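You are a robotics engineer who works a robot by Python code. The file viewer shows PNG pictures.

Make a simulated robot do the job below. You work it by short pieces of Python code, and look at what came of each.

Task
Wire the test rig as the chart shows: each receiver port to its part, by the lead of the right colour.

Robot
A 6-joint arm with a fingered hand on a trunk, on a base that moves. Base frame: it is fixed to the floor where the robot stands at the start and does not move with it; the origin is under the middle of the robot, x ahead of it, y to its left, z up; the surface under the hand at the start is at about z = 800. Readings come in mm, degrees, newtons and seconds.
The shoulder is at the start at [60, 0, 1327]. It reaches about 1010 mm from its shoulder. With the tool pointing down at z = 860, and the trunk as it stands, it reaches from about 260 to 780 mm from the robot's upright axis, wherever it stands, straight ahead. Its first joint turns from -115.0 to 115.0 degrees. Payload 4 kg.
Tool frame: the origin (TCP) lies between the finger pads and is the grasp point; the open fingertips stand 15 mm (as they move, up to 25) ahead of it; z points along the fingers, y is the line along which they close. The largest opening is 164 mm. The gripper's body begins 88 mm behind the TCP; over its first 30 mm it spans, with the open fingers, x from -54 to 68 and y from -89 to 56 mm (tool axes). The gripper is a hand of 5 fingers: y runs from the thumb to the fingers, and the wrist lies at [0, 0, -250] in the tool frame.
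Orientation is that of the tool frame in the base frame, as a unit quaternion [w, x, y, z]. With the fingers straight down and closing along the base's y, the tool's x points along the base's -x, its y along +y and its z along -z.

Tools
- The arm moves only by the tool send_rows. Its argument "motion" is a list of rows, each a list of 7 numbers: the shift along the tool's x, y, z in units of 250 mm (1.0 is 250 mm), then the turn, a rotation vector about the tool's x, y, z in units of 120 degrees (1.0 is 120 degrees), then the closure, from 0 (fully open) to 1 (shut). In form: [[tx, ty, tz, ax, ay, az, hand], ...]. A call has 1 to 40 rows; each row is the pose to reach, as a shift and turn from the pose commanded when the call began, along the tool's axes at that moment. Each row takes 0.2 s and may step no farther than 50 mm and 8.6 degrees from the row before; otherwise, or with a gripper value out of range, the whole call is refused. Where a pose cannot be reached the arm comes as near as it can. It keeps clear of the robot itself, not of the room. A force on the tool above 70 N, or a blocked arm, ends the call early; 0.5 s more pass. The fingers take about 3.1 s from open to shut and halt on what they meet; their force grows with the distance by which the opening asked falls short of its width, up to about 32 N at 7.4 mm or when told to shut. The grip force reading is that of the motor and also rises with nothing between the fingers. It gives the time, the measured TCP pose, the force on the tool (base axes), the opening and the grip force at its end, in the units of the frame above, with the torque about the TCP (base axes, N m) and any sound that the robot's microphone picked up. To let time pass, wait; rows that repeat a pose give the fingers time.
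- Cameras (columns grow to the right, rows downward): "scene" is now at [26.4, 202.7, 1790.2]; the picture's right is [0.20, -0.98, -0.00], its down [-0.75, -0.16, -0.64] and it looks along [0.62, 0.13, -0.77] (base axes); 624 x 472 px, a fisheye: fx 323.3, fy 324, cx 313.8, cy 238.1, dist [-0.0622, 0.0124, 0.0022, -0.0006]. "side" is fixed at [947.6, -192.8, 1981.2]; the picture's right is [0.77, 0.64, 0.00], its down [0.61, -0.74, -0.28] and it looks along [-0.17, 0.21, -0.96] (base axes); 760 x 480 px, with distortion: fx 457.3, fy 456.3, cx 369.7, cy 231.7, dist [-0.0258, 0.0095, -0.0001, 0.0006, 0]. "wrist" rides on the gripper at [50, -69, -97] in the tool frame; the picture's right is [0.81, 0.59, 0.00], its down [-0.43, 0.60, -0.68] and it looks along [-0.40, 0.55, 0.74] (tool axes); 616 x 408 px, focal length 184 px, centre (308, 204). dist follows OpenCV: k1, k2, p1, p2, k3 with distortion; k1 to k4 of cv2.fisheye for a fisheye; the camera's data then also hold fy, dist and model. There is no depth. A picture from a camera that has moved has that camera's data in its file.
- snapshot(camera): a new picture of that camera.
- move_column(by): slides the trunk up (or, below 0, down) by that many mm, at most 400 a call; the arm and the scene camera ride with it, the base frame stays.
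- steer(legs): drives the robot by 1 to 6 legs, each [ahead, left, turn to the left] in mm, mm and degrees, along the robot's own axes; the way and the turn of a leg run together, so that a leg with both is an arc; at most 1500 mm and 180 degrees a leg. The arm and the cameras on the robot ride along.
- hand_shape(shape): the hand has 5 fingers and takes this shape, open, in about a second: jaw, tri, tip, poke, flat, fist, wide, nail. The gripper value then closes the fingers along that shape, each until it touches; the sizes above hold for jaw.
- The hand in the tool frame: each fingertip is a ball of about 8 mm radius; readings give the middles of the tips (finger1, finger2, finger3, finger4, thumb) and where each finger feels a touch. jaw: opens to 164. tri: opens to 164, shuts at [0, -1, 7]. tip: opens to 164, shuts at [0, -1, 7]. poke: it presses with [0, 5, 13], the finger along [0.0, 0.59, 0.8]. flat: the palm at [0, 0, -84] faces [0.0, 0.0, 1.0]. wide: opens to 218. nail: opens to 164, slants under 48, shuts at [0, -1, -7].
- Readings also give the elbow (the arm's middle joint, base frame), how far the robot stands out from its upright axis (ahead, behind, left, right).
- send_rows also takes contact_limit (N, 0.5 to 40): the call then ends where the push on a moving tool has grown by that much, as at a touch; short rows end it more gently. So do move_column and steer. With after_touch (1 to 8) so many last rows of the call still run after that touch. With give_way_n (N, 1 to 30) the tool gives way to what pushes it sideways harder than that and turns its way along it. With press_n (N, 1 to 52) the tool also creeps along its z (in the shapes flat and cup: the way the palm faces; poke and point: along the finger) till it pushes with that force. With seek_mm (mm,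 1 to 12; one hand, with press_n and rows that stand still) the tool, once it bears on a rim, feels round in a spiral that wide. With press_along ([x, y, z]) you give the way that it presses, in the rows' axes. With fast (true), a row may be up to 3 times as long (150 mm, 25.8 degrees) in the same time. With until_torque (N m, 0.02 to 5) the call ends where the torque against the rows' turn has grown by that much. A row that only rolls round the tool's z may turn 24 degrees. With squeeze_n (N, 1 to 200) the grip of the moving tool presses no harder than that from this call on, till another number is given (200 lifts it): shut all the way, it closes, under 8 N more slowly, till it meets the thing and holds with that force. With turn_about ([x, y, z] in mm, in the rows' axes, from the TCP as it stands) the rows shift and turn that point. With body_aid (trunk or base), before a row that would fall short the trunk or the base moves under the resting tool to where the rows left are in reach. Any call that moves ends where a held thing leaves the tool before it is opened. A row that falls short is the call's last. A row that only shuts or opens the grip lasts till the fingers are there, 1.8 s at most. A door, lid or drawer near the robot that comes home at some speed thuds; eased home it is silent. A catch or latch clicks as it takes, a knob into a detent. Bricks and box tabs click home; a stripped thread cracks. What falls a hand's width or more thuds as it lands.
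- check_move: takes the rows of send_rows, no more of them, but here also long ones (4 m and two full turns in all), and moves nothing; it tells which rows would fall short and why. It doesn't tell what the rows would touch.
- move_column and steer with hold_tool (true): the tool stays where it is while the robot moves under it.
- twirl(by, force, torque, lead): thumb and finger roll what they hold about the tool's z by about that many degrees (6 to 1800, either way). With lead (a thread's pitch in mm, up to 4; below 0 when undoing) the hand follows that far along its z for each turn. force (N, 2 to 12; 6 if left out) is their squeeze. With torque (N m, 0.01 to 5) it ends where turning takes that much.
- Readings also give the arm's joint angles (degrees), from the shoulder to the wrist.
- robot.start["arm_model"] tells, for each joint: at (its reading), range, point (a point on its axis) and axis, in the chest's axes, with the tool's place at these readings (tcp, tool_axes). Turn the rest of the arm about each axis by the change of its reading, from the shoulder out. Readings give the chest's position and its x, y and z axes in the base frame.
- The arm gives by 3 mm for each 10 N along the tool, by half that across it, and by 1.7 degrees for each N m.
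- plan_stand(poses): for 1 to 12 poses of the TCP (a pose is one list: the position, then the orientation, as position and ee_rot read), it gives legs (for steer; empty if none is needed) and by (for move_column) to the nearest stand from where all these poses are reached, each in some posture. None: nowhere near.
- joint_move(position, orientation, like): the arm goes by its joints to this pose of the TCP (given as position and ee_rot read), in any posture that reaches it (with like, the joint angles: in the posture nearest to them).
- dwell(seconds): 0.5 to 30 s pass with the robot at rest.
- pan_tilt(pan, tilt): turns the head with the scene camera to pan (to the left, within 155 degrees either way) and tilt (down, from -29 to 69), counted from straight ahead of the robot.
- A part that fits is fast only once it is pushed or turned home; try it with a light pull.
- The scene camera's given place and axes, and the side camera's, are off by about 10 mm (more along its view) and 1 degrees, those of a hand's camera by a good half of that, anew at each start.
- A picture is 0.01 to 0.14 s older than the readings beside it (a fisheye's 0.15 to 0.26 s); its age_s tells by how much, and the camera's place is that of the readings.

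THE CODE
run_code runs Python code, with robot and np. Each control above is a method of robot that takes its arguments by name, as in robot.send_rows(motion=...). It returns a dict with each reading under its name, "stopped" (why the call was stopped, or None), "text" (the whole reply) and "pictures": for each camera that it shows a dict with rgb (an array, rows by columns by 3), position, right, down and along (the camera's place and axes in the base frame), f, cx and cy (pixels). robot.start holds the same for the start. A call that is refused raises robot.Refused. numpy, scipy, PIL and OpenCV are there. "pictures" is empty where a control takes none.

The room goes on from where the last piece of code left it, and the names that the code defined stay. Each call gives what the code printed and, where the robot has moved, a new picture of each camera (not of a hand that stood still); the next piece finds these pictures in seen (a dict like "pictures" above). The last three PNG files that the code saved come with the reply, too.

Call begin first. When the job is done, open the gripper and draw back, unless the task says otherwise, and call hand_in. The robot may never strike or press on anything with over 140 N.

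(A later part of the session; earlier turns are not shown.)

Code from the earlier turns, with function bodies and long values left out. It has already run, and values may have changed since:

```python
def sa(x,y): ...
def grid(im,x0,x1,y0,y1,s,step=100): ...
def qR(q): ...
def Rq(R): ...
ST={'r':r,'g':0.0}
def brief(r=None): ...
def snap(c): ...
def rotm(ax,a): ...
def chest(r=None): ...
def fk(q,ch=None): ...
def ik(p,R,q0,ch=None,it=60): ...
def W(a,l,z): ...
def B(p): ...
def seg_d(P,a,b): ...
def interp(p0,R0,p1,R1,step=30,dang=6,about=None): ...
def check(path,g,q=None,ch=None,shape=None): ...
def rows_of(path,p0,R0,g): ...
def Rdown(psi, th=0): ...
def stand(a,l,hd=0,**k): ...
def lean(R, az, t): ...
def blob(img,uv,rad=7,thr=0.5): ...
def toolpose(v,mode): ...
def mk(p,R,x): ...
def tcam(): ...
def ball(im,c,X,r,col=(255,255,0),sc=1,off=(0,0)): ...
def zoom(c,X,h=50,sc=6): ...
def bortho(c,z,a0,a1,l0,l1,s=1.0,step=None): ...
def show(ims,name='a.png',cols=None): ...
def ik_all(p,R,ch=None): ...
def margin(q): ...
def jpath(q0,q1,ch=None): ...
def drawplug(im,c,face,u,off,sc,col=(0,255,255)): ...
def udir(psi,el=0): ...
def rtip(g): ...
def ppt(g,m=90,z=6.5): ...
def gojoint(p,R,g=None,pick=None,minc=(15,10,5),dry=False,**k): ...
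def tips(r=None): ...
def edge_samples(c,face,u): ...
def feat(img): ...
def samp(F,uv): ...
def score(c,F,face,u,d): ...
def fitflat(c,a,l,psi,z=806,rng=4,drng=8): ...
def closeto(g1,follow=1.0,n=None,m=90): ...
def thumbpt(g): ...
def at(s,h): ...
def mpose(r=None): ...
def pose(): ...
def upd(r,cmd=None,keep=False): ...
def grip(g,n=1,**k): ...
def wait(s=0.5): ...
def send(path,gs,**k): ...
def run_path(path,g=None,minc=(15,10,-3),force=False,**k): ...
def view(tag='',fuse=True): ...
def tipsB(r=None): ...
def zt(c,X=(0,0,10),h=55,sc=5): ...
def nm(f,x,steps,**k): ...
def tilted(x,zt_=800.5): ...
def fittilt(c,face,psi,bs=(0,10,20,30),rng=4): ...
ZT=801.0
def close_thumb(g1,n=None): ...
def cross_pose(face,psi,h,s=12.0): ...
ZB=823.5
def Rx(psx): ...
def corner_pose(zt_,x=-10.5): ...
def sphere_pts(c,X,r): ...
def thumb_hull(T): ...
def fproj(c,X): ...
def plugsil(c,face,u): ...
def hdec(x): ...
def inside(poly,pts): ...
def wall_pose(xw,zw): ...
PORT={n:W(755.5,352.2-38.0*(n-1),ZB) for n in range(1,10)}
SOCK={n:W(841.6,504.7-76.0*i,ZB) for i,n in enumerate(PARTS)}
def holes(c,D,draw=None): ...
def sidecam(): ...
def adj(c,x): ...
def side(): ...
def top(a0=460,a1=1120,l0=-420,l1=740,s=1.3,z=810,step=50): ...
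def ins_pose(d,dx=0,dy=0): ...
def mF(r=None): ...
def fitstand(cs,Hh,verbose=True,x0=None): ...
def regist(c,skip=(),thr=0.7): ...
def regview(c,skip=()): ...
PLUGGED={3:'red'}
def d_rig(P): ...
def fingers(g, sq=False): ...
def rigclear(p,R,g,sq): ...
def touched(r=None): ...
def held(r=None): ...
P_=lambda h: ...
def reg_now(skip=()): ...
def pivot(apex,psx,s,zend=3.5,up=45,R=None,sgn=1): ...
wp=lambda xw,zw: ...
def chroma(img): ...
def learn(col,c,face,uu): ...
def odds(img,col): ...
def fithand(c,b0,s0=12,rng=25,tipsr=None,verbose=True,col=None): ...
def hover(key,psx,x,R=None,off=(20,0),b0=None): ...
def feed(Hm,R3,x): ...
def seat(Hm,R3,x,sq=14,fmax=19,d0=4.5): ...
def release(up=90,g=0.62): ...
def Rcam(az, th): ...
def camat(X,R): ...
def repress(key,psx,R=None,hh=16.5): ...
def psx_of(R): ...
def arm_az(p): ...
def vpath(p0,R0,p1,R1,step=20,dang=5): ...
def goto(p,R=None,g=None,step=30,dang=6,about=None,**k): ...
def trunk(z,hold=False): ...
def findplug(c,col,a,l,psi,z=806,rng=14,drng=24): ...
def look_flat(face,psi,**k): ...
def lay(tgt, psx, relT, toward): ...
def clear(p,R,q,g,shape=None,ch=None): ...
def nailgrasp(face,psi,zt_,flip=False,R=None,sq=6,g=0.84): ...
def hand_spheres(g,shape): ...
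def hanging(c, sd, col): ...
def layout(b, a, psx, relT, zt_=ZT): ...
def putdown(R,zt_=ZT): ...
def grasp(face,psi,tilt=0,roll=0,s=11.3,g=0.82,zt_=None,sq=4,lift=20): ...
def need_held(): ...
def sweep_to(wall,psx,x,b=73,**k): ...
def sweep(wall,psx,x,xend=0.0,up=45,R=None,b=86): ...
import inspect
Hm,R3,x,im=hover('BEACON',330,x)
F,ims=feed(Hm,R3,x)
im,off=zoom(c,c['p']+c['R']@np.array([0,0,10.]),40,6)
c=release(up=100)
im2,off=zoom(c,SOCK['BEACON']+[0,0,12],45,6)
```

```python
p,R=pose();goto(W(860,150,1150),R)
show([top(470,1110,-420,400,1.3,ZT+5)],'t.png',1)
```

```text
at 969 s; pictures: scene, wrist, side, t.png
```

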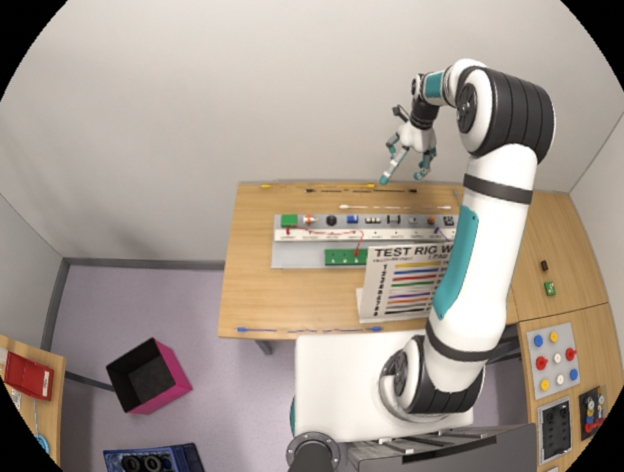

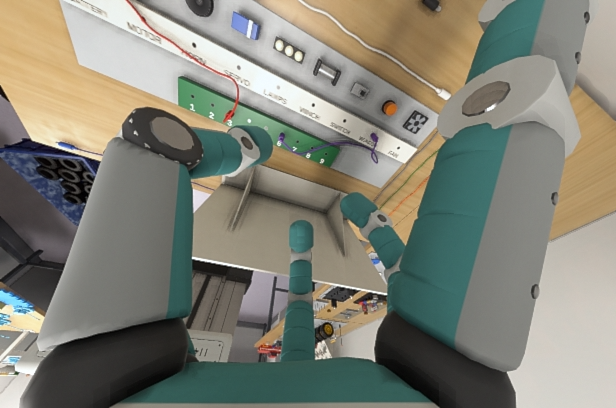

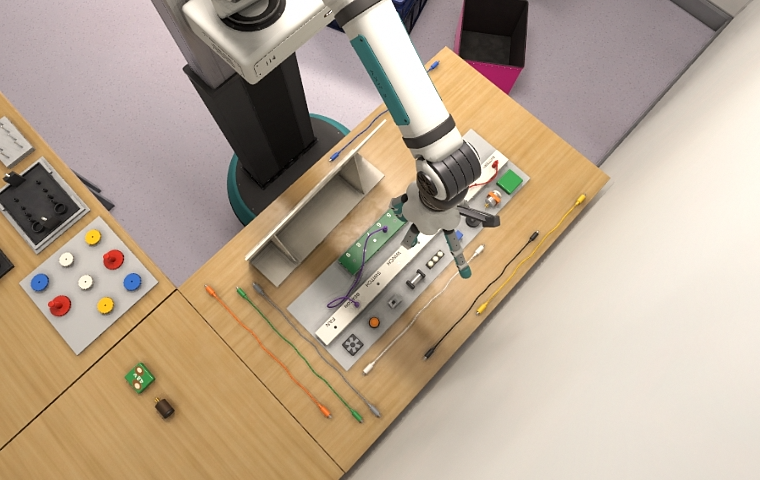

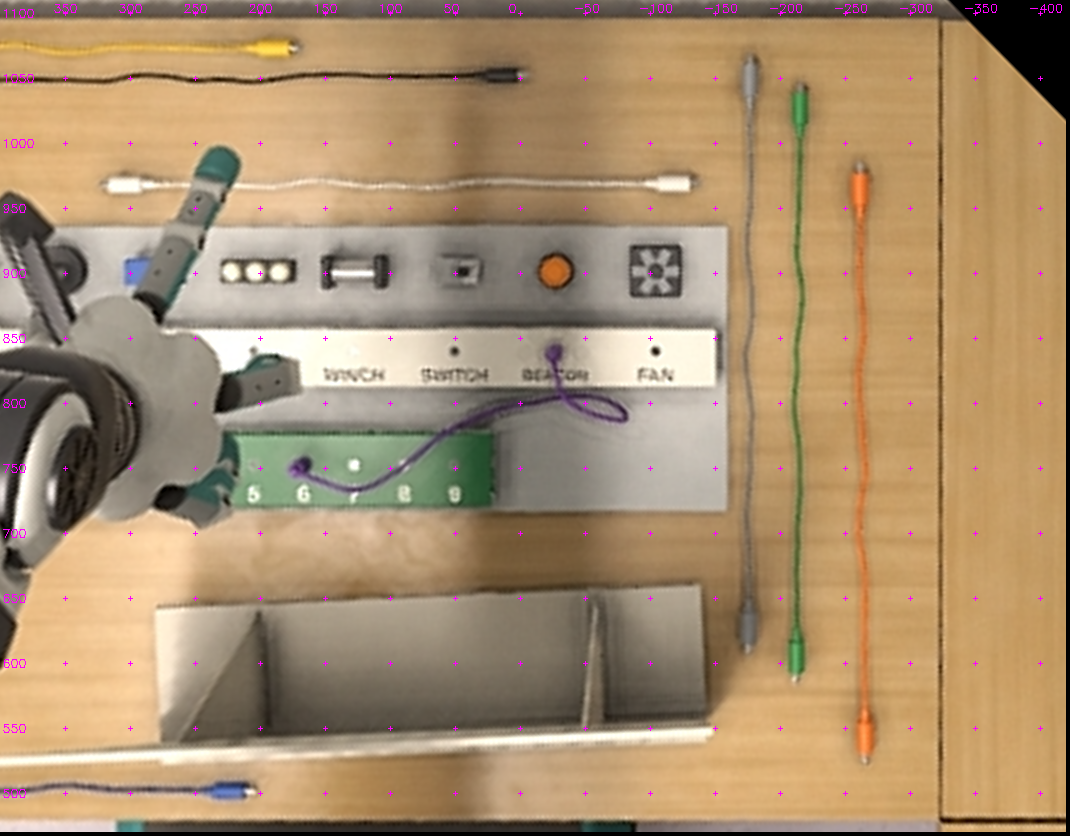

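```python
for n in ['e','relT','Xb','q','b','a']:
    if n in globals():
        v=globals()[n]
        try: print(n,v,B(v) if np.shape(v)==(3,) else '')
        except Exception as ex: print(n,type(v))
print(ST['r']['text'])
```

```text
e [971.  542.4 846. ] [920. 625. 846.]
relT [-11.3  13.8 396. ] [-12.5  12.8 396. ]
Xb [760.5 494.5 915.9] [714.5 558.9 915.9]
q [[353 350]
 [-36 122]] 
b 88 
a 548 
t: 969.3
position: [867.3, 74.1, 1150.8]
ee_rot: [-0.001, 0.954, -0.298, 0.001]
wrist_force: [-0.5, 0.0, -0.3]
torque: [0.03, -0.01, 0.0]
finger_gap: 63.9
finger_force: 0.0
shape: tip
fingertips: [[112.6, -36.6, -11.5], [22.8, 32.0, 5.3], [-23.2, 32.5, 5.1], [-112.8, -37.3, -11.1], [-0.3, -39.6, 6.2]]
joint angles: [8.3, 31.5, 0.0, 91.8, 0.2, 56.4, 111.4]
elbow: [513.6, 157.6, 1588.8]
joints allow a turn about the tool's z of: [60.0, -280.0]
trunk travel left (down, up): [-840.0, 150.0]
robot x, y, heading: [241.0, 209.7, -4.6]
stands out: [763.0, 346.0, 308.0, 314.0]
chest position: [244.2, 211.0, 1313.3]
chest axes: [[0.9964, -0.0843, -0.0018], [0.0843, 0.9964, -0.0005], [0.0018, 0.0004, 1.0]]
head pan, tilt: [0.1, 57.9]
at 969 s; pictures: none, as the robot has not moved
```

```python
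stand(224,100)
upd(robot.hand_shape(shape='nail'));ST['g']=0.0
goto(W(800,-150,1150),Rx(180),g=0.72,step=25)
goto(W(700,-290,1050),step=25)
goto(W(560,-275,920),step=20)
face,psi,im=look_flat(W(531,-265,806),180,rng=9,drng=8,h=34)
show([im],'f.png',1)
```

```text
stand [226.1  99.5] 0.40000000000000036 None
plug [ 533.6 -264.5  806. ] 180.0 0.283
at 987 s; pictures: scene, wrist, side, f.png
```

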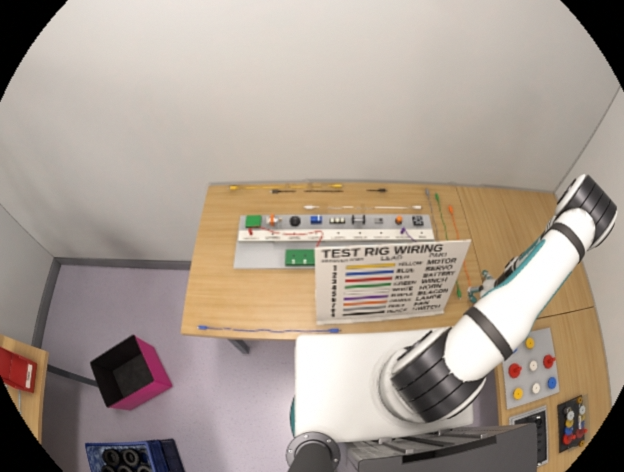

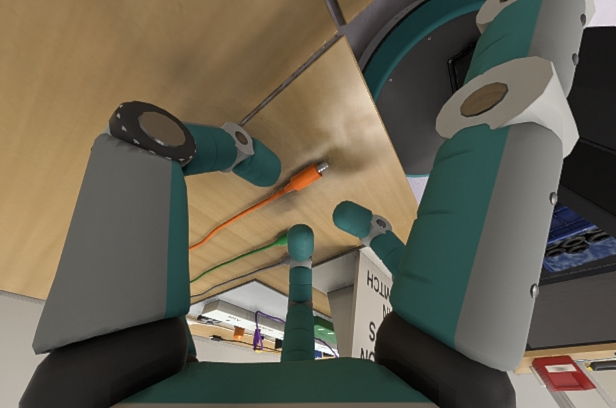

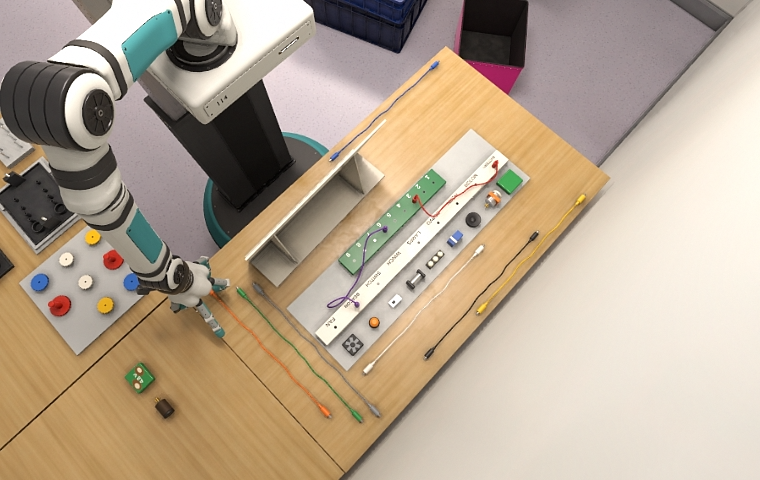

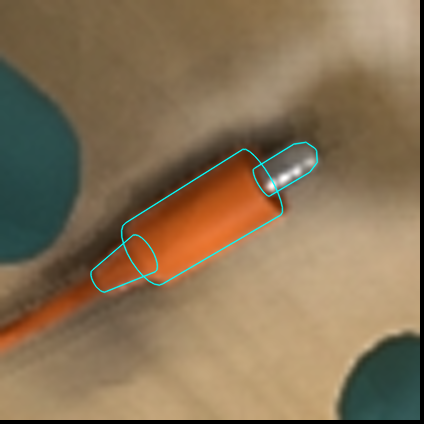

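```python
learn('orange',view(fuse=False),face,udir(psi));ST['col']='orange'
ims=nailgrasp(face,psi,ZT)
show(ims,'f.png',2)
```

```text
colour orange [60. 29. 11.] 99
STOPPED stopped in row 10: the force on the tool changed by as much as was ask
tips at [11.6  7.1  8.4 11.2  7.3]
pressed [11.2  7.6  8.  10.8  7. ] [0.6, -0.3, 2.8]
gap 12.7 ff 5.9 F [0.6, -0.6, 1.5] tips [[99.6, -32.1, 0.2], [8.3, 11.1, -8.6], [-8.4, 11.4, -8.4], [-107.4, -35.3, -5.3], [0.0, -12.3, -8.6]] touch [None, [7.1, 4.8, -7.9], [-7.7, 5.4, -7.5], [-107.7, -35.2, -0.5], [0.4, -7.1, -6.6]] stop None
gap 12.9 ff 5.7 F [-0.3, -0.1, 0.4] tips [[98.4, -32.0, 0.7], [8.3, 11.1, -8.6], [-8.6, 11.4, -9.0], [-93.4, -30.3, 2.7], [0.0, -12.3, -8.6]] touch [None, [7.2, 4.8, -8.7], [-8.3, 5.2, -8.4], None, [0.1, -7.2, -7.0]] stop None
at 996 s; pictures: scene, wrist, side, f.png
```

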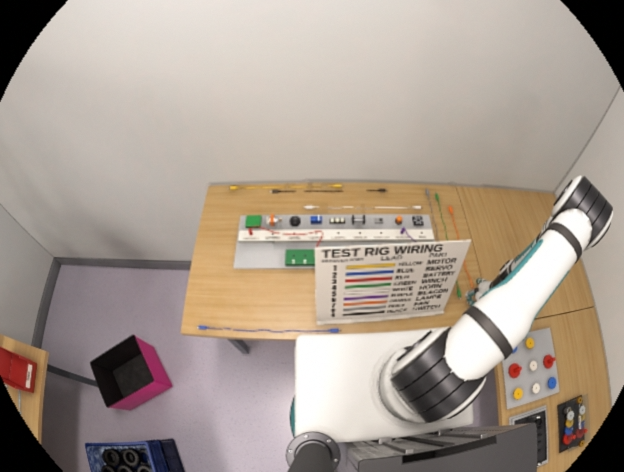

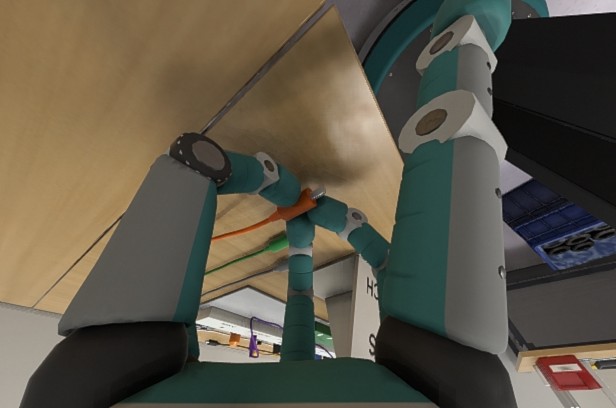

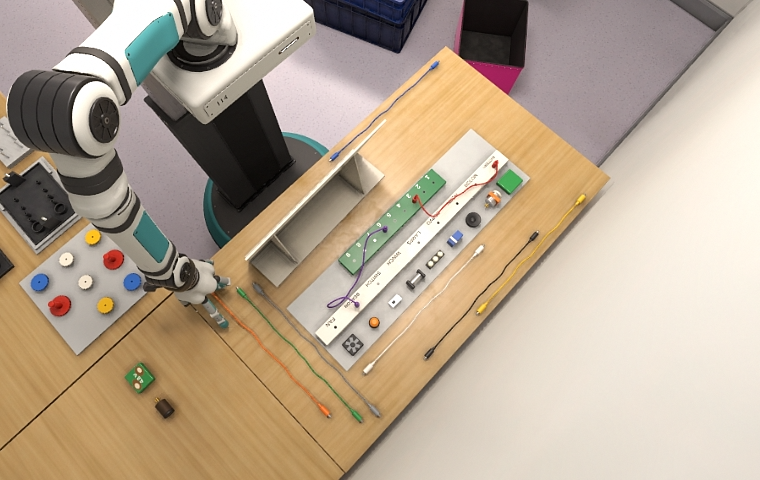

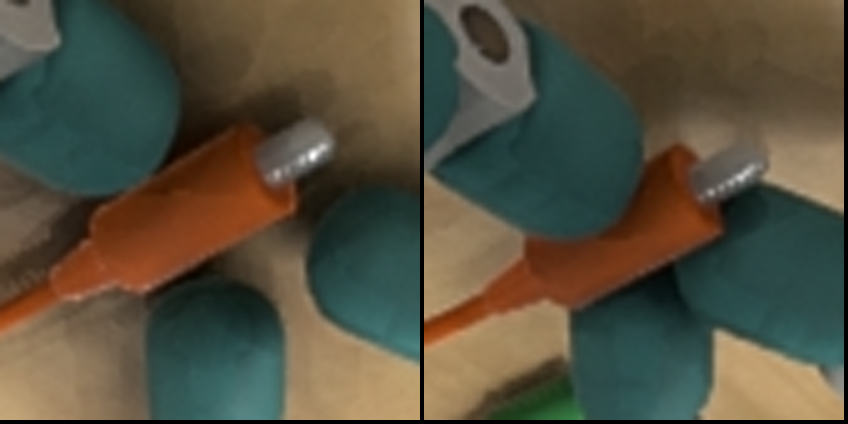

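```python
R=Rx(180)
goto(W(590,-264,930),R,step=9);goto(W(690,-264,1080),R,step=10);need_held()
goto(W(770,-264,1190),R,step=8);need_held()
trunk(1450);wait(3);tips();print(B(pose()[0]))
c=view();sd=side();Xb,a_,b_=hanging(c,sd,'orange');print(B(Xb),a_,b_,pose()[1].T@(Xb-pose()[0]))
```

```text
gap 12.0 ff 6.1 F [-0.4, 0.8, 0.5] tips [[98.4, -32.0, 0.7], [8.8, 11.5, -8.1], [-8.4, 11.1, -8.6], [-90.3, -30.0, 3.7], [0.0, -12.3, -8.6]] touch [None, [7.7, 5.2, -8.2], [-8.4, 4.6, -7.0], None, [-0.6, -8.6, -7.2]] stop None
[ 773.8 -265.4 1326.5]
[ 850.2 -267.5  959. ] 0.86761755 0.91007525 [-79.4  -4.3 367.8]
at 1013 s; pictures: scene, wrist, side
```

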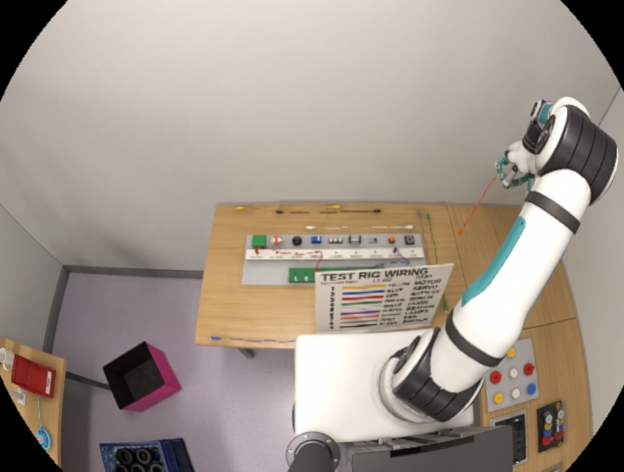

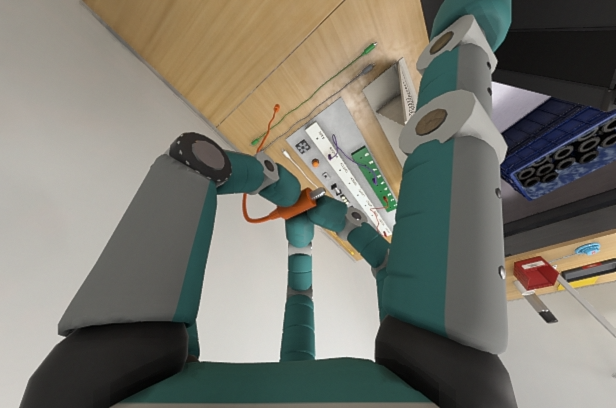

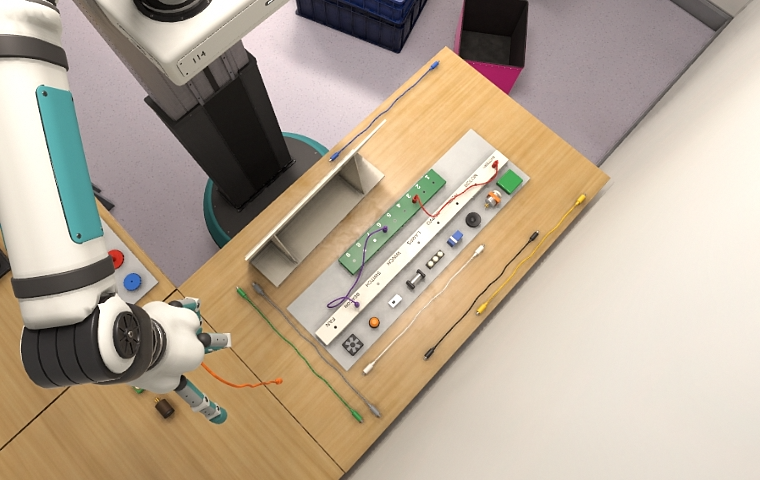

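```python
z=pose()[0][2]
goto(W(790,180,z),R,step=14);need_held()
stand(224,450);wait(2);need_held()
goto(W(760,600,z),Rx(0),step=10,dang=4);wait(4);need_held()
c=view();sd=side();Xb,a_,b_=hanging(c,sd,'orange');relT=pose()[1].T@(Xb-pose()[0]);print(B(Xb),a_,b_,relT)
```

```text
stand [223.1 447. ] 0.7999999999999998 None
[687.9 595.9 947.2] 0.7999854 0.89269286 [-71.6   3.2 380.1]
at 1040 s; pictures: scene, wrist, side
```

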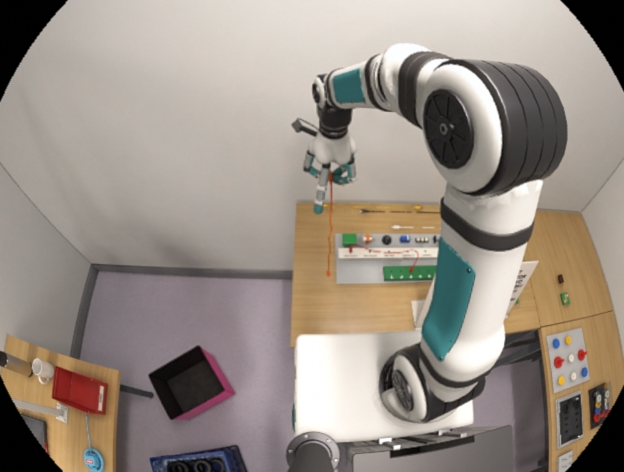

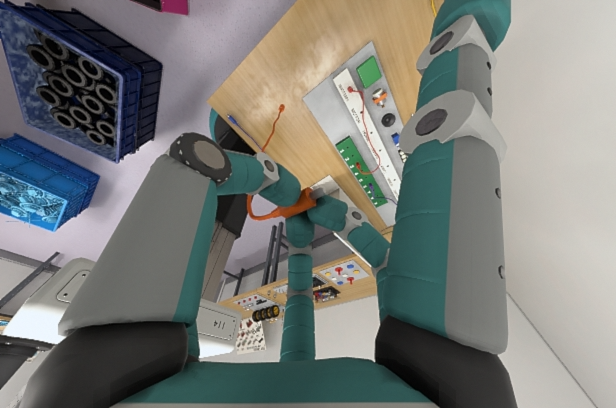

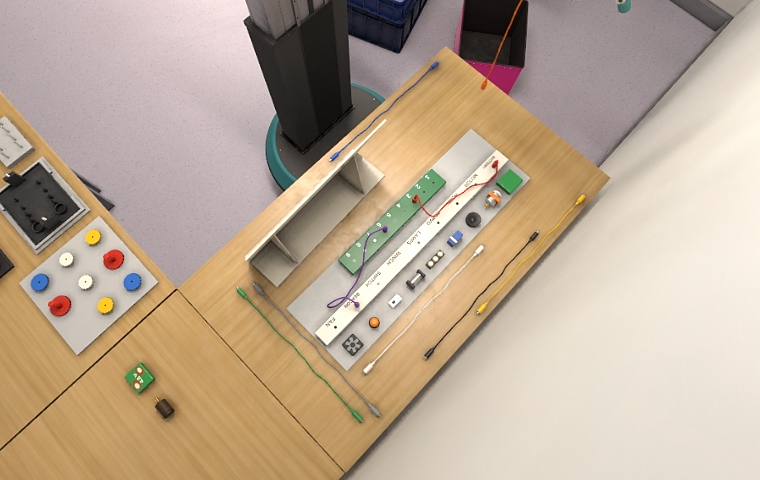

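```python
e,R=layout((545,605),(960,628),0,relT+[0,0,4])
print(B(pose()[0]));need_held()
trunk(1310,hold=True)
show([top(470,1110,400,740,1.3,ZT+5)],'t.png',1)
```

```text
[ 771.1  617.1 1044.6]
at 1058 s; pictures: scene, wrist, side, t.png
```

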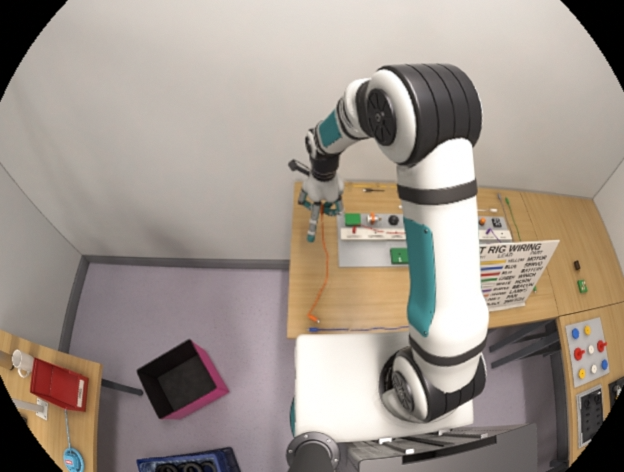

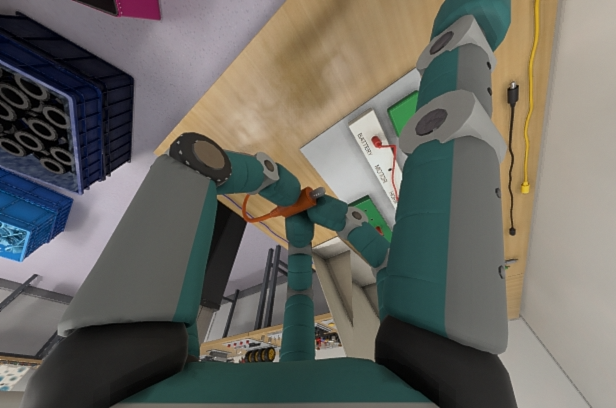

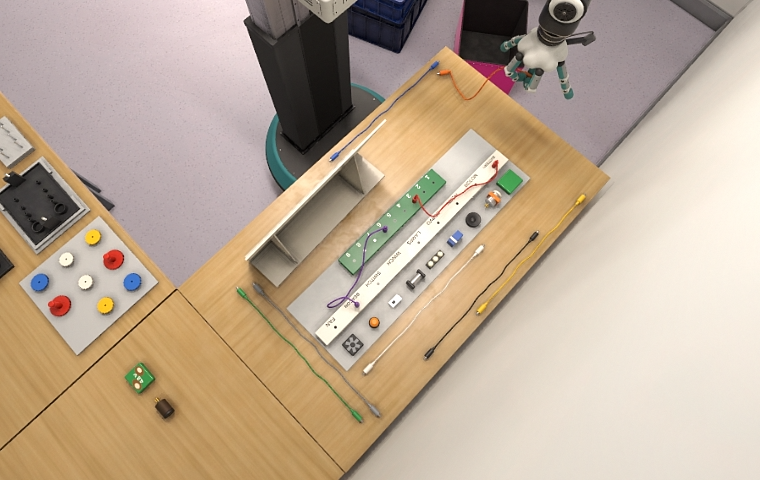

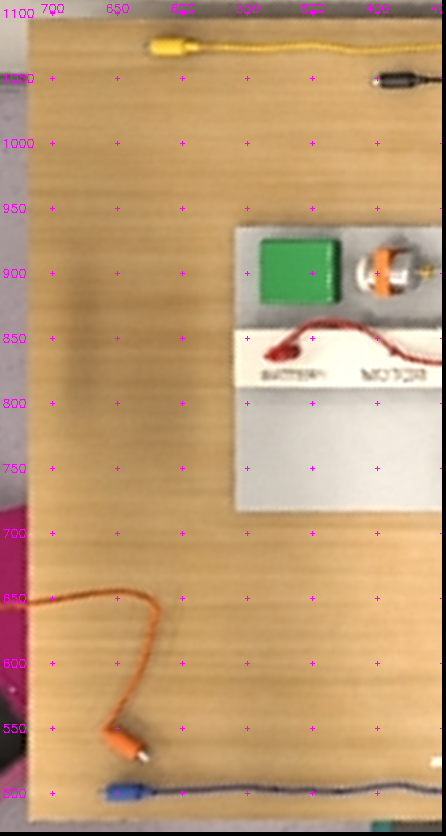

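```python
e=W(965,622,ZT+45)
goto(e+[0,0,25],R,step=9);goto(e,R,step=8);putdown(R)
goto(pose()[0]+[0,0,80]);upd(robot.hand_shape(shape='tip'));ST['g']=0.0;grip(0.72,2)
show([top(470,1110,400,740,1.3,ZT+5)],'t.png',1)
```

```text
STOPPED stopped in row 11: the force on the tool changed by as much as was ask
tips at [6.8 8.5 9.1 7.2 8.9]
at 1084 s; pictures: scene, wrist, side, t.png
```

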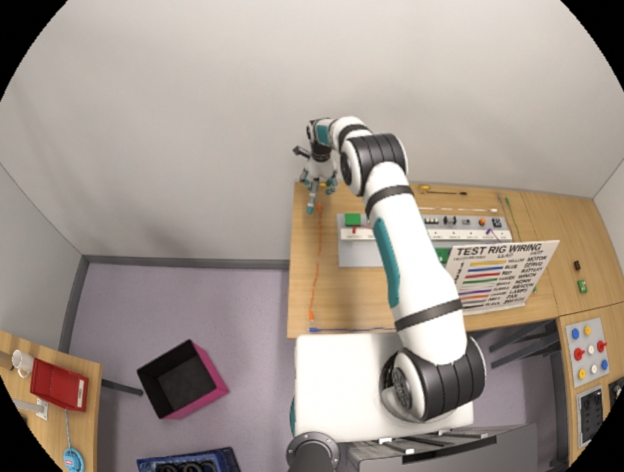

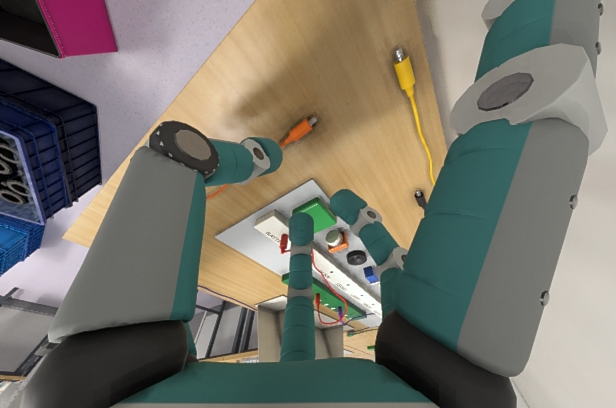

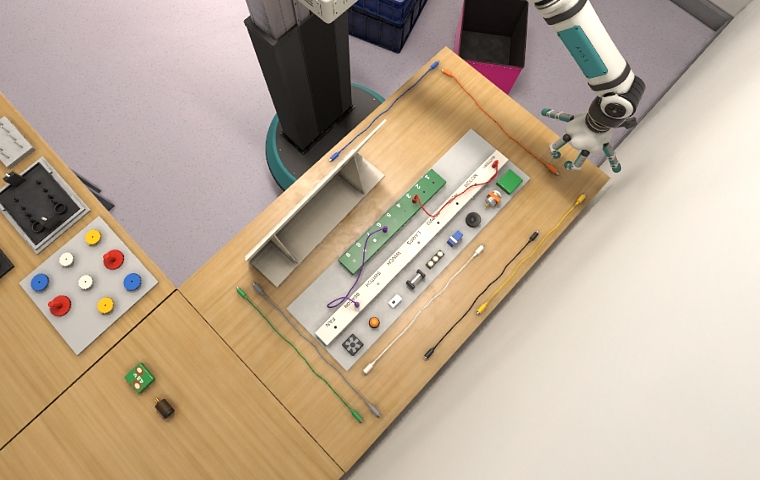

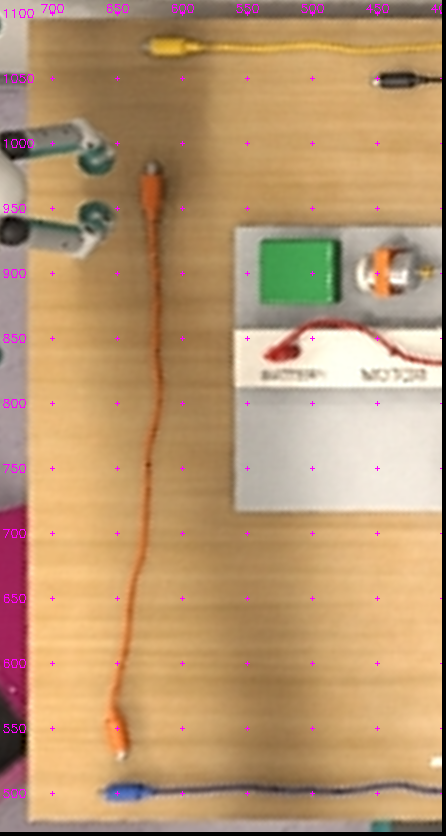

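```python
face,psi,im=look_flat(W(976,623,806),0,rng=7,drng=8)
x,ims=grasp(face,psi,s=12.3)
show([im]+ims,'f.png',3)
```

```text
plug [974.1 624.7 806. ] 2.3 0.222
rig clear [ 0.5 17. ] [0.5 4. ]
STOPPED stopped in row 10: the force on the tool changed by as much as was ask
tips down at [7.9 8.1 7.3]
gap 9.0 ff 3.8 F [-0.2, -0.4, -0.3] tips [[98.0, -32.1, 1.4], [6.9, 10.6, 7.3], [-7.5, 9.2, 6.9], [-96.3, -32.1, 1.2], [-0.4, -13.5, 7.0]] touch [None, [6.6, 5.2, 8.3], [-7.6, 4.4, 8.0], None, [-0.1, -7.1, 8.5]] stop None
fit [(364, array([ 1. , -0.2,  4.2, 11.3, -0.2])), (363, array([ 4.4,  1.8,  4.4, 11.6, -0.1])), (363, array([ 7.3,  3.2,  4.2, 12. , -0.2]))] tip [21.3 -1.6 11. ] centre [-0.1 -1.5 10.7]
at 1096 s; pictures: scene, wrist, side, f.png
```

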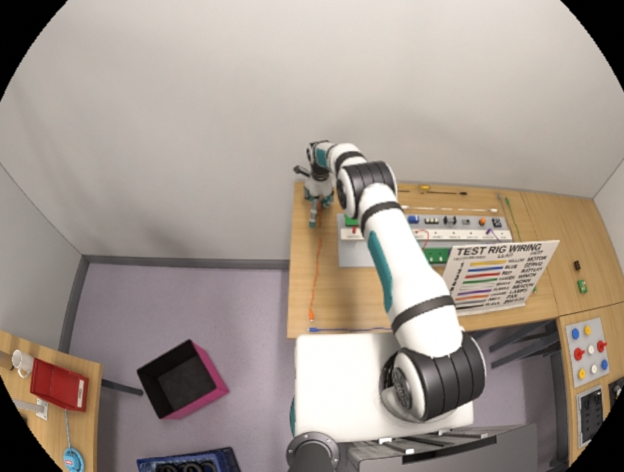

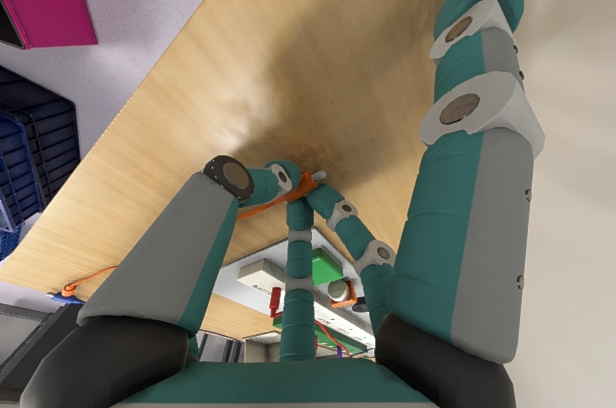

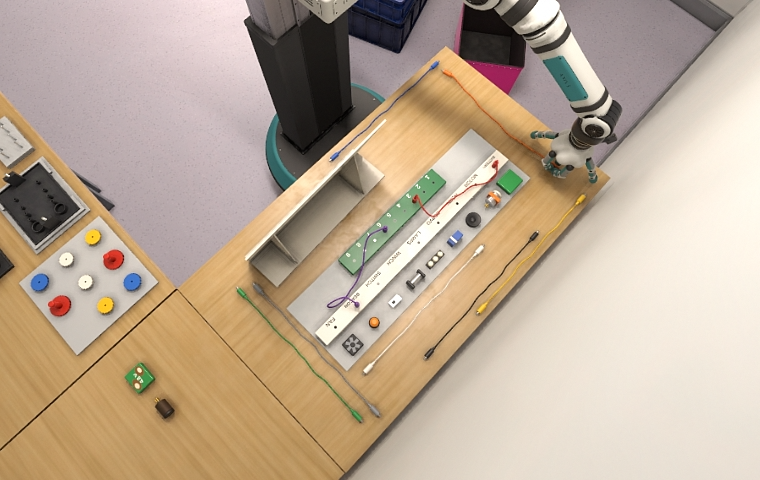

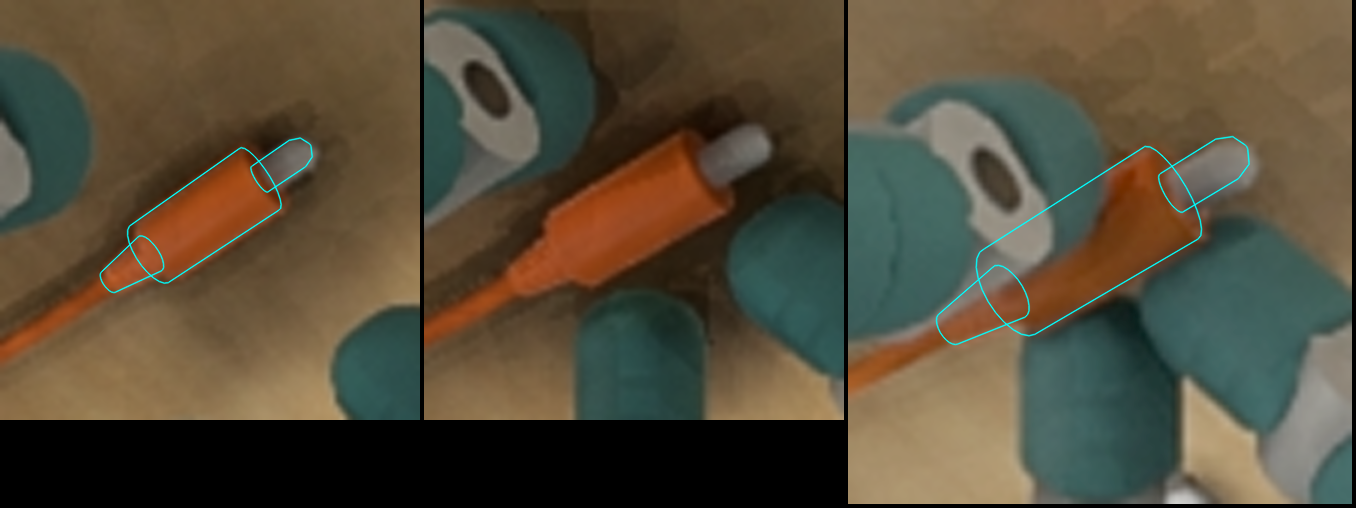

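```python
R=pose()[1]
goto(W(930,622,900),R,step=9);goto(W(830,590,960),Rx(30),step=10,dang=4);goto(W(740,440,940),Rx(120),step=10,dang=4);need_held()
x,im=pivot(W(724.5,380,ZB),163,x[3]+0.4,zend=3)
show([im],'f.png',1)
```

```text
reg None
rig clear at the end [3.3 6.3]
gap 8.6 ff 3.9 F [-0.6, 1.5, 1.0] tips [[98.0, -32.1, 1.4], [6.5, 10.6, 5.5], [-6.8, 8.9, 6.6], [-96.3, -32.1, 1.2], [-0.2, -10.0, 6.2]] touch [None, [3.1, 6.1, 8.1], [-3.6, 5.7, 5.6], None, [0.2, -6.8, 5.4]] stop None
fit [(334, array([59.5,  2.5,  2. , 15.1,  1.7])), (334, array([59.1,  2.1,  2. , 15. ,  1.7])), (334, array([59.9,  2.5,  1.8, 15. ,  1.7]))] tip [11.1  1.5 29.1] centre [-1.7  0.4  7.5]
at 1118 s; pictures: scene, wrist, side, f.png
```

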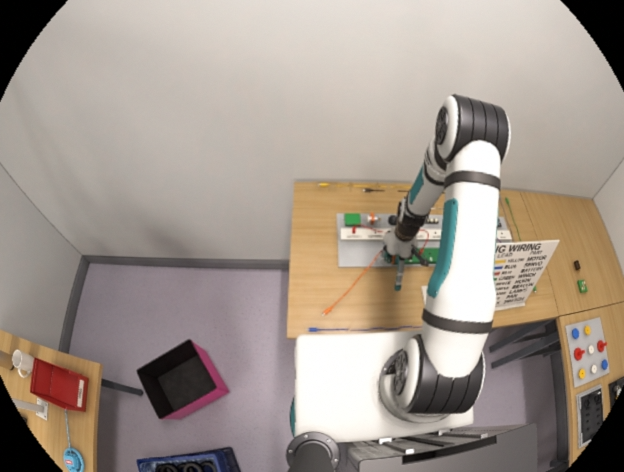

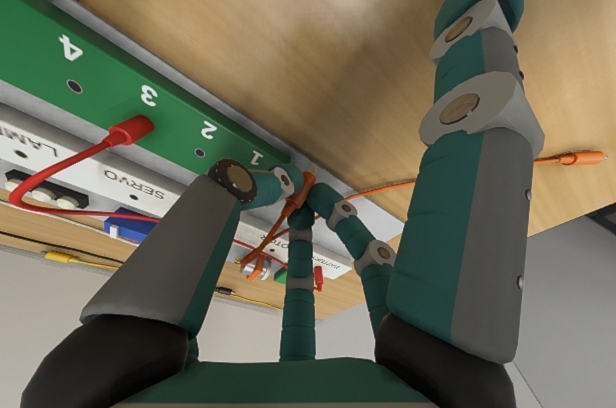

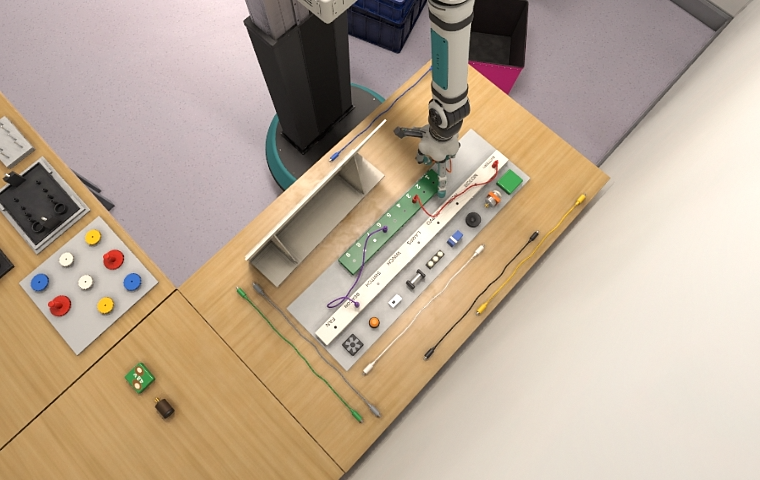

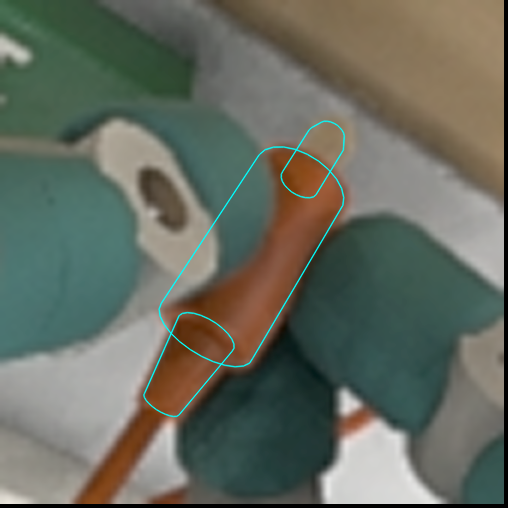

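```python
x,im=sweep_to(W(779,366,ZB),180,x,b=80)
show([im,ST['odds']],'f.png',2)
```

```text
reg (array([0.1, 1.5]), 2)
hc [ 9.8  1.4 26.9] z0 21.0 xend 4.7 rig clear [7.7 8.5] [6.5 9.6]
fit [(302, array([78.6, -3.7,  2.3, 15.8,  0.4])), (302, array([78.6, -3.9,  2.3, 15.6,  0.4])), (301, array([79.1, -3.4,  2.4, 16. ,  0.5]))] tip [ 2.8 -2.5 32.2] centre [-2.3 -0.9  7. ]
at 1129 s; pictures: scene, wrist, side, f.png
```

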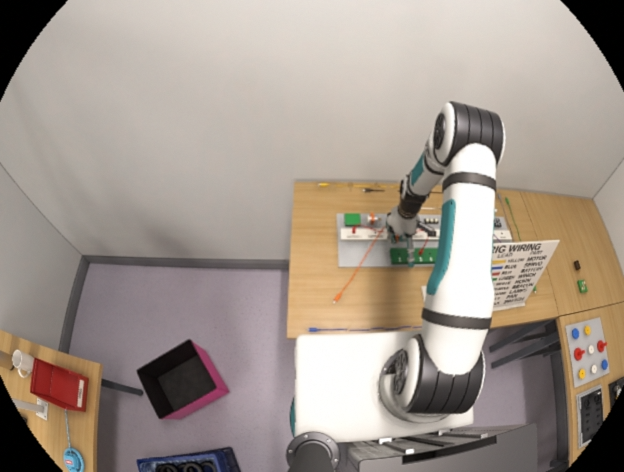

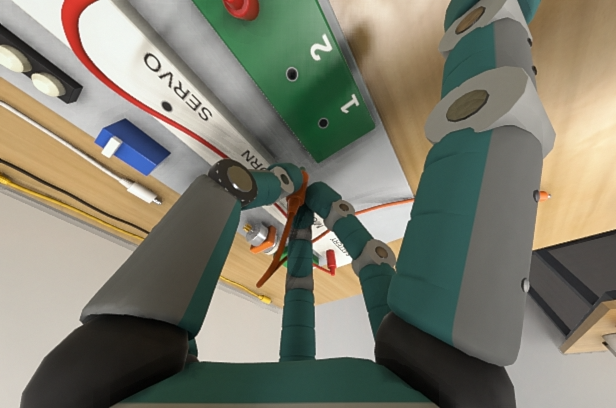

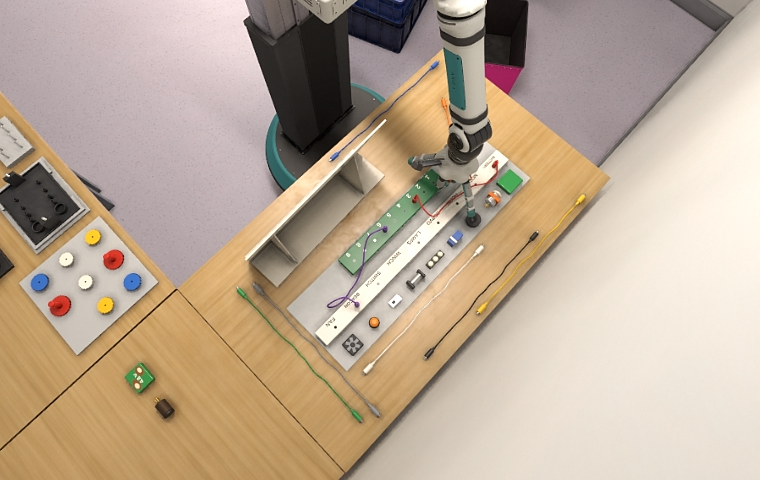

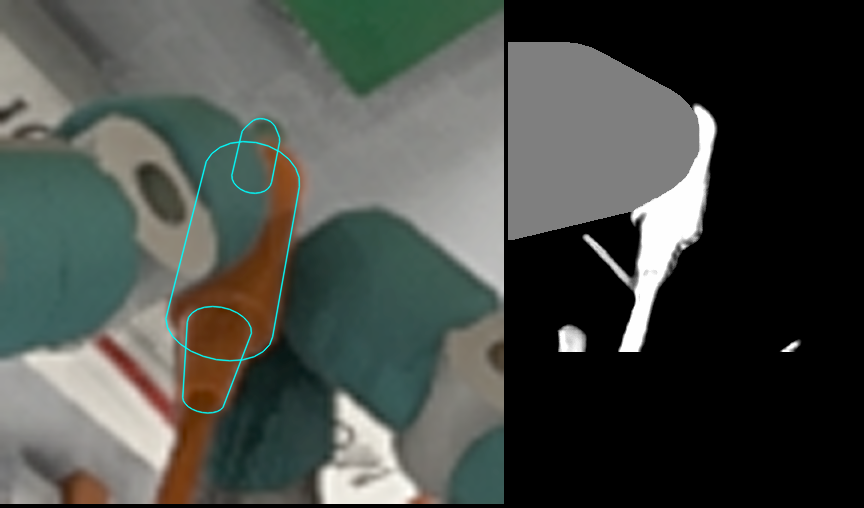

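```python
def headings(key,x,rng):
    f_,u_=hdec(x);cen=f_-x[3]*u_
    for psx in rng:
        R3=Rx(psx);p=(PORT|SOCK)[key]+[0,0,min(x[3],14)-1]-R3@cen
        print(psx,rigclear(p,R3,1,True),rigclear(p,R3,0.62,False),rigclear(p,R3,0.72,False))
tips();headings('LAMPS',x,range(190,241,10))
```

```text
gap 6.3 ff 2.7 F [-0.3, 0.8, -0.1] tips [[100.7, -34.2, -0.8], [6.2, 8.5, 5.9], [-7.3, 8.7, 6.2], [-100.9, -32.5, -0.9], [0.3, -11.1, 5.7]] touch [None, [2.4, 3.7, 6.8], [-3.6, 5.5, 5.6], None, [0.1, -8.1, 7.2]] stop None
190 [ 4.5 -8.1] [4.5 0.8] [4.5 0.8]
200 [4.5 7.4] [ 4.5 12.8] [ 4.5 12.8]
210 [4.5 8. ] [ 4.5 21. ] [ 4.5 21. ]
220 [ 4.5 10.1] [ 4.5 21. ] [ 4.5 21. ]
230 [4.5 2. ] [ 4.5 23.5] [ 4.5 23.5]
240 [ 4.5 -6.4] [ 4.5 13.5] [ 4.5 13.5]
at 1129 s; pictures: none, as the robot has not moved
```

```python
grip(1.0,3,squeeze_n=6);wait();tips()
p,R=pose();goto(np.r_[p[:2],965],R,step=10)
goto(W(825,215,965),Rx(215),step=10,dang=4);need_held()
Hm,R3,x,im=hover('LAMPS',215,x);tips()
show([im,ST['odds']],'f.png',2)
```

```text
gap 7.3 ff 4.2 F [-0.5, -0.7, -1.2] tips [[97.8, -32.0, 0.5], [5.7, 7.8, 4.7], [-6.7, 7.6, 6.5], [-98.5, -32.2, 1.0], [0.3, -11.1, 5.7]] touch [None, [2.0, 3.3, 5.9], [-4.2, 4.5, 5.7], None, [0.3, -8.3, 5.4]] stop None
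reg (array([-0.4,  0.1]), 2)
hole LAMPS [-0.   0.2] 1.57
fit [(259, array([80. , -0.7,  3. , 16.2,  0.3])), (259, array([79.7, -1. ,  3.1, 16.3,  0.4])), (259, array([79.7, -1.1,  3.2, 16.5,  0.4]))] tip [ 1.6 -1.3 32.8] centre [-2.9 -1.   7. ]
gap 6.7 ff 4.3 F [-0.9, 0.9, 0.2] tips [[95.6, -31.7, 1.9], [5.4, 7.5, 6.2], [-6.4, 8.9, 6.1], [-95.9, -32.3, 1.0], [0.3, -11.1, 5.7]] touch [None, [2.2, 3.9, 6.3], [-2.8, 5.2, 6.2], None, [-0.4, -7.4, 7.0]] stop None
at 1140 s; pictures: scene, wrist, side, f.png
```

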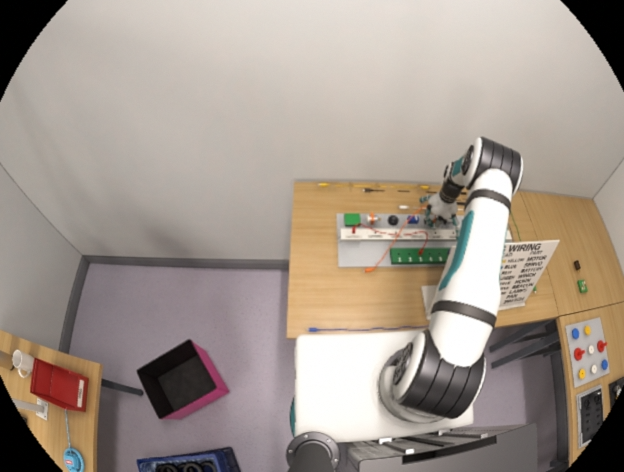

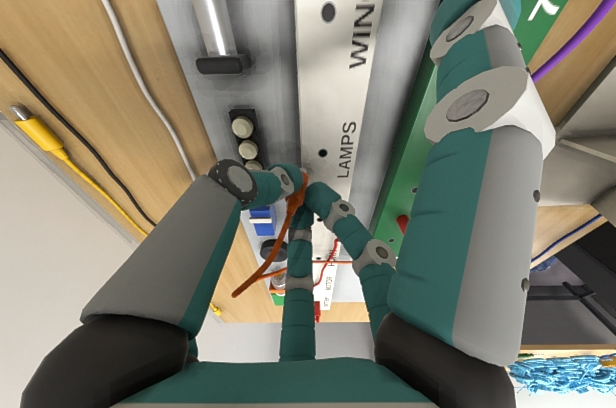

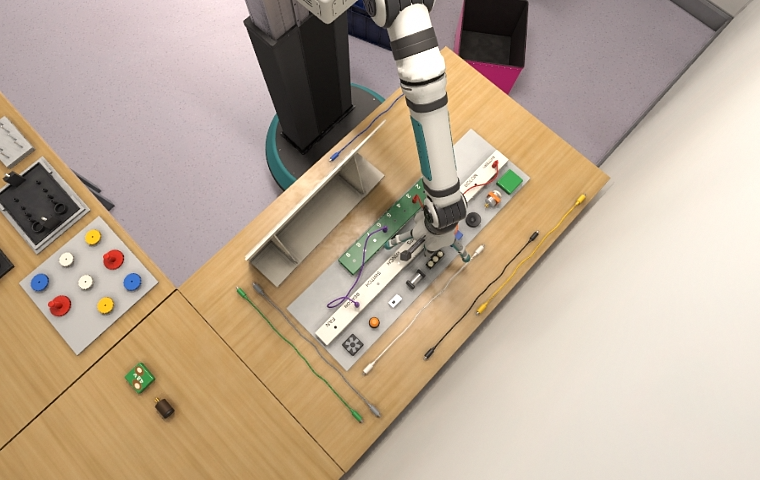

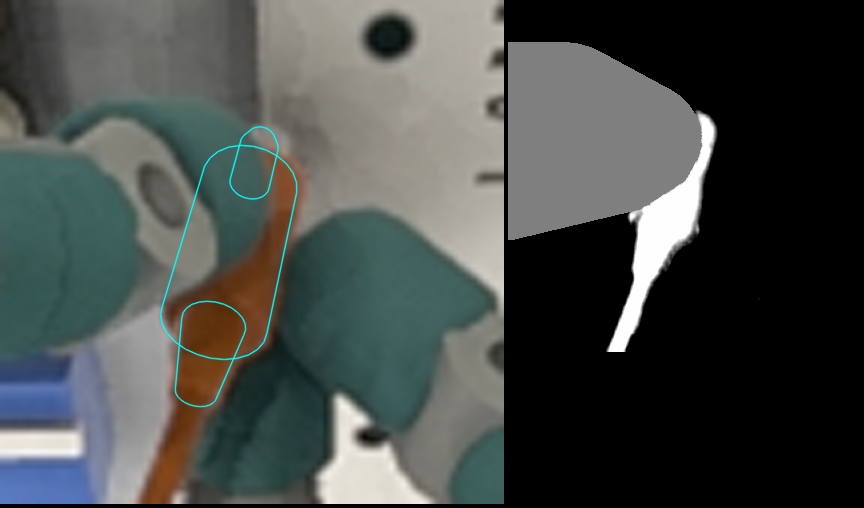

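```python
src=inspect.getsource(fithand).replace("2.0*((dist-12.2)**2).sum()","1.2*((dist-dist.mean())**2).sum()+0.5*(dist.mean()-12)**2")
open('fh.py','w').write(src)
import linecache
def define(src,name='x'):
    fn=f'<def{name}{len(linecache.cache)}>';linecache.cache[fn]=(len(src),None,src.splitlines(True),fn);exec(compile(src,fn,'exec'),globals())
define(src,'fithand')
c=view();x2,f_,u_,im=fithand(c,78,s0=15,rng=14)
im0,off=zoom(c,c['p']+c['R']@np.array([0,0,10.]),30,9)
show([im,np.clip(255*(im0/255.)**0.7,0,255).astype(np.uint8)],'f.png',2)
```

```text
fit [(268, array([80. , -0.6,  3.1, 16.4,  0.5])), (268, array([79.4, -1.3,  3.3, 16.6,  0.6])), (268, array([80.1, -0.7,  2.9, 16.2,  0.2]))] tip [ 1.5 -1.1 33. ] centre [-3.1 -0.8  7. ]
at 1140 s; pictures: f.png
```

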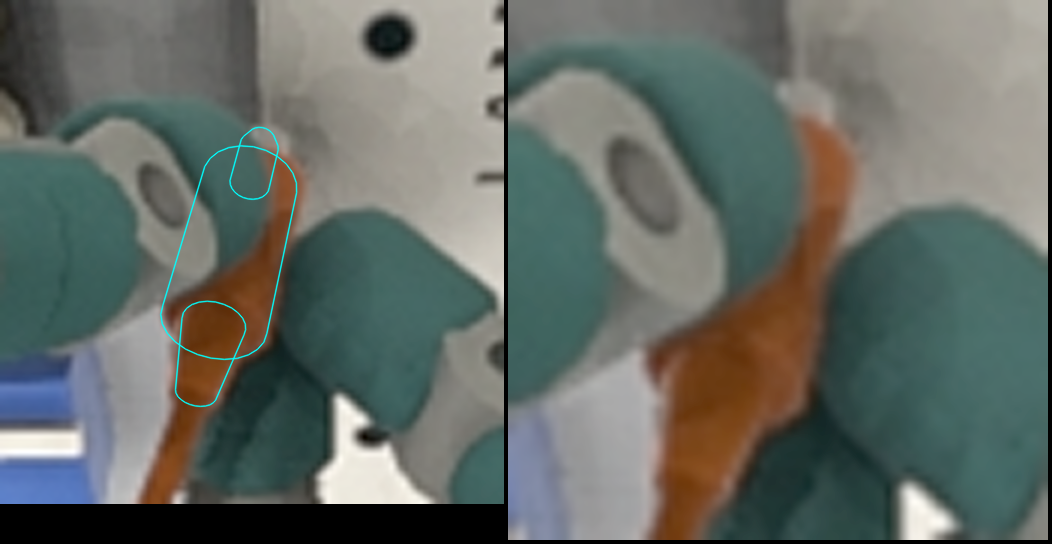

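```python
x=np.array([78.5,0,2.6,16.2,0.9]);f_,u_=hdec(x);print(f_+10*u_)
ct=tcam();im,off2=zoom(ct|{'rgb':c['rgb']},np.array([0,0,10.]),42,5);im=np.clip(255*(im/255.)**0.75,0,255).astype(np.uint8);drawplug(im,ct,f_,u_,off2,5)
F,ims=feed(Hm,R3,x);show([im]+ims,'f.png',3)
```

```text
[ 2.7 -0.4 32.7]
fed [-0.3  0.4  1.9] None z 29.399999999999977 want 29.242572128998404
at 1146 s; pictures: scene, wrist, side, f.png
```

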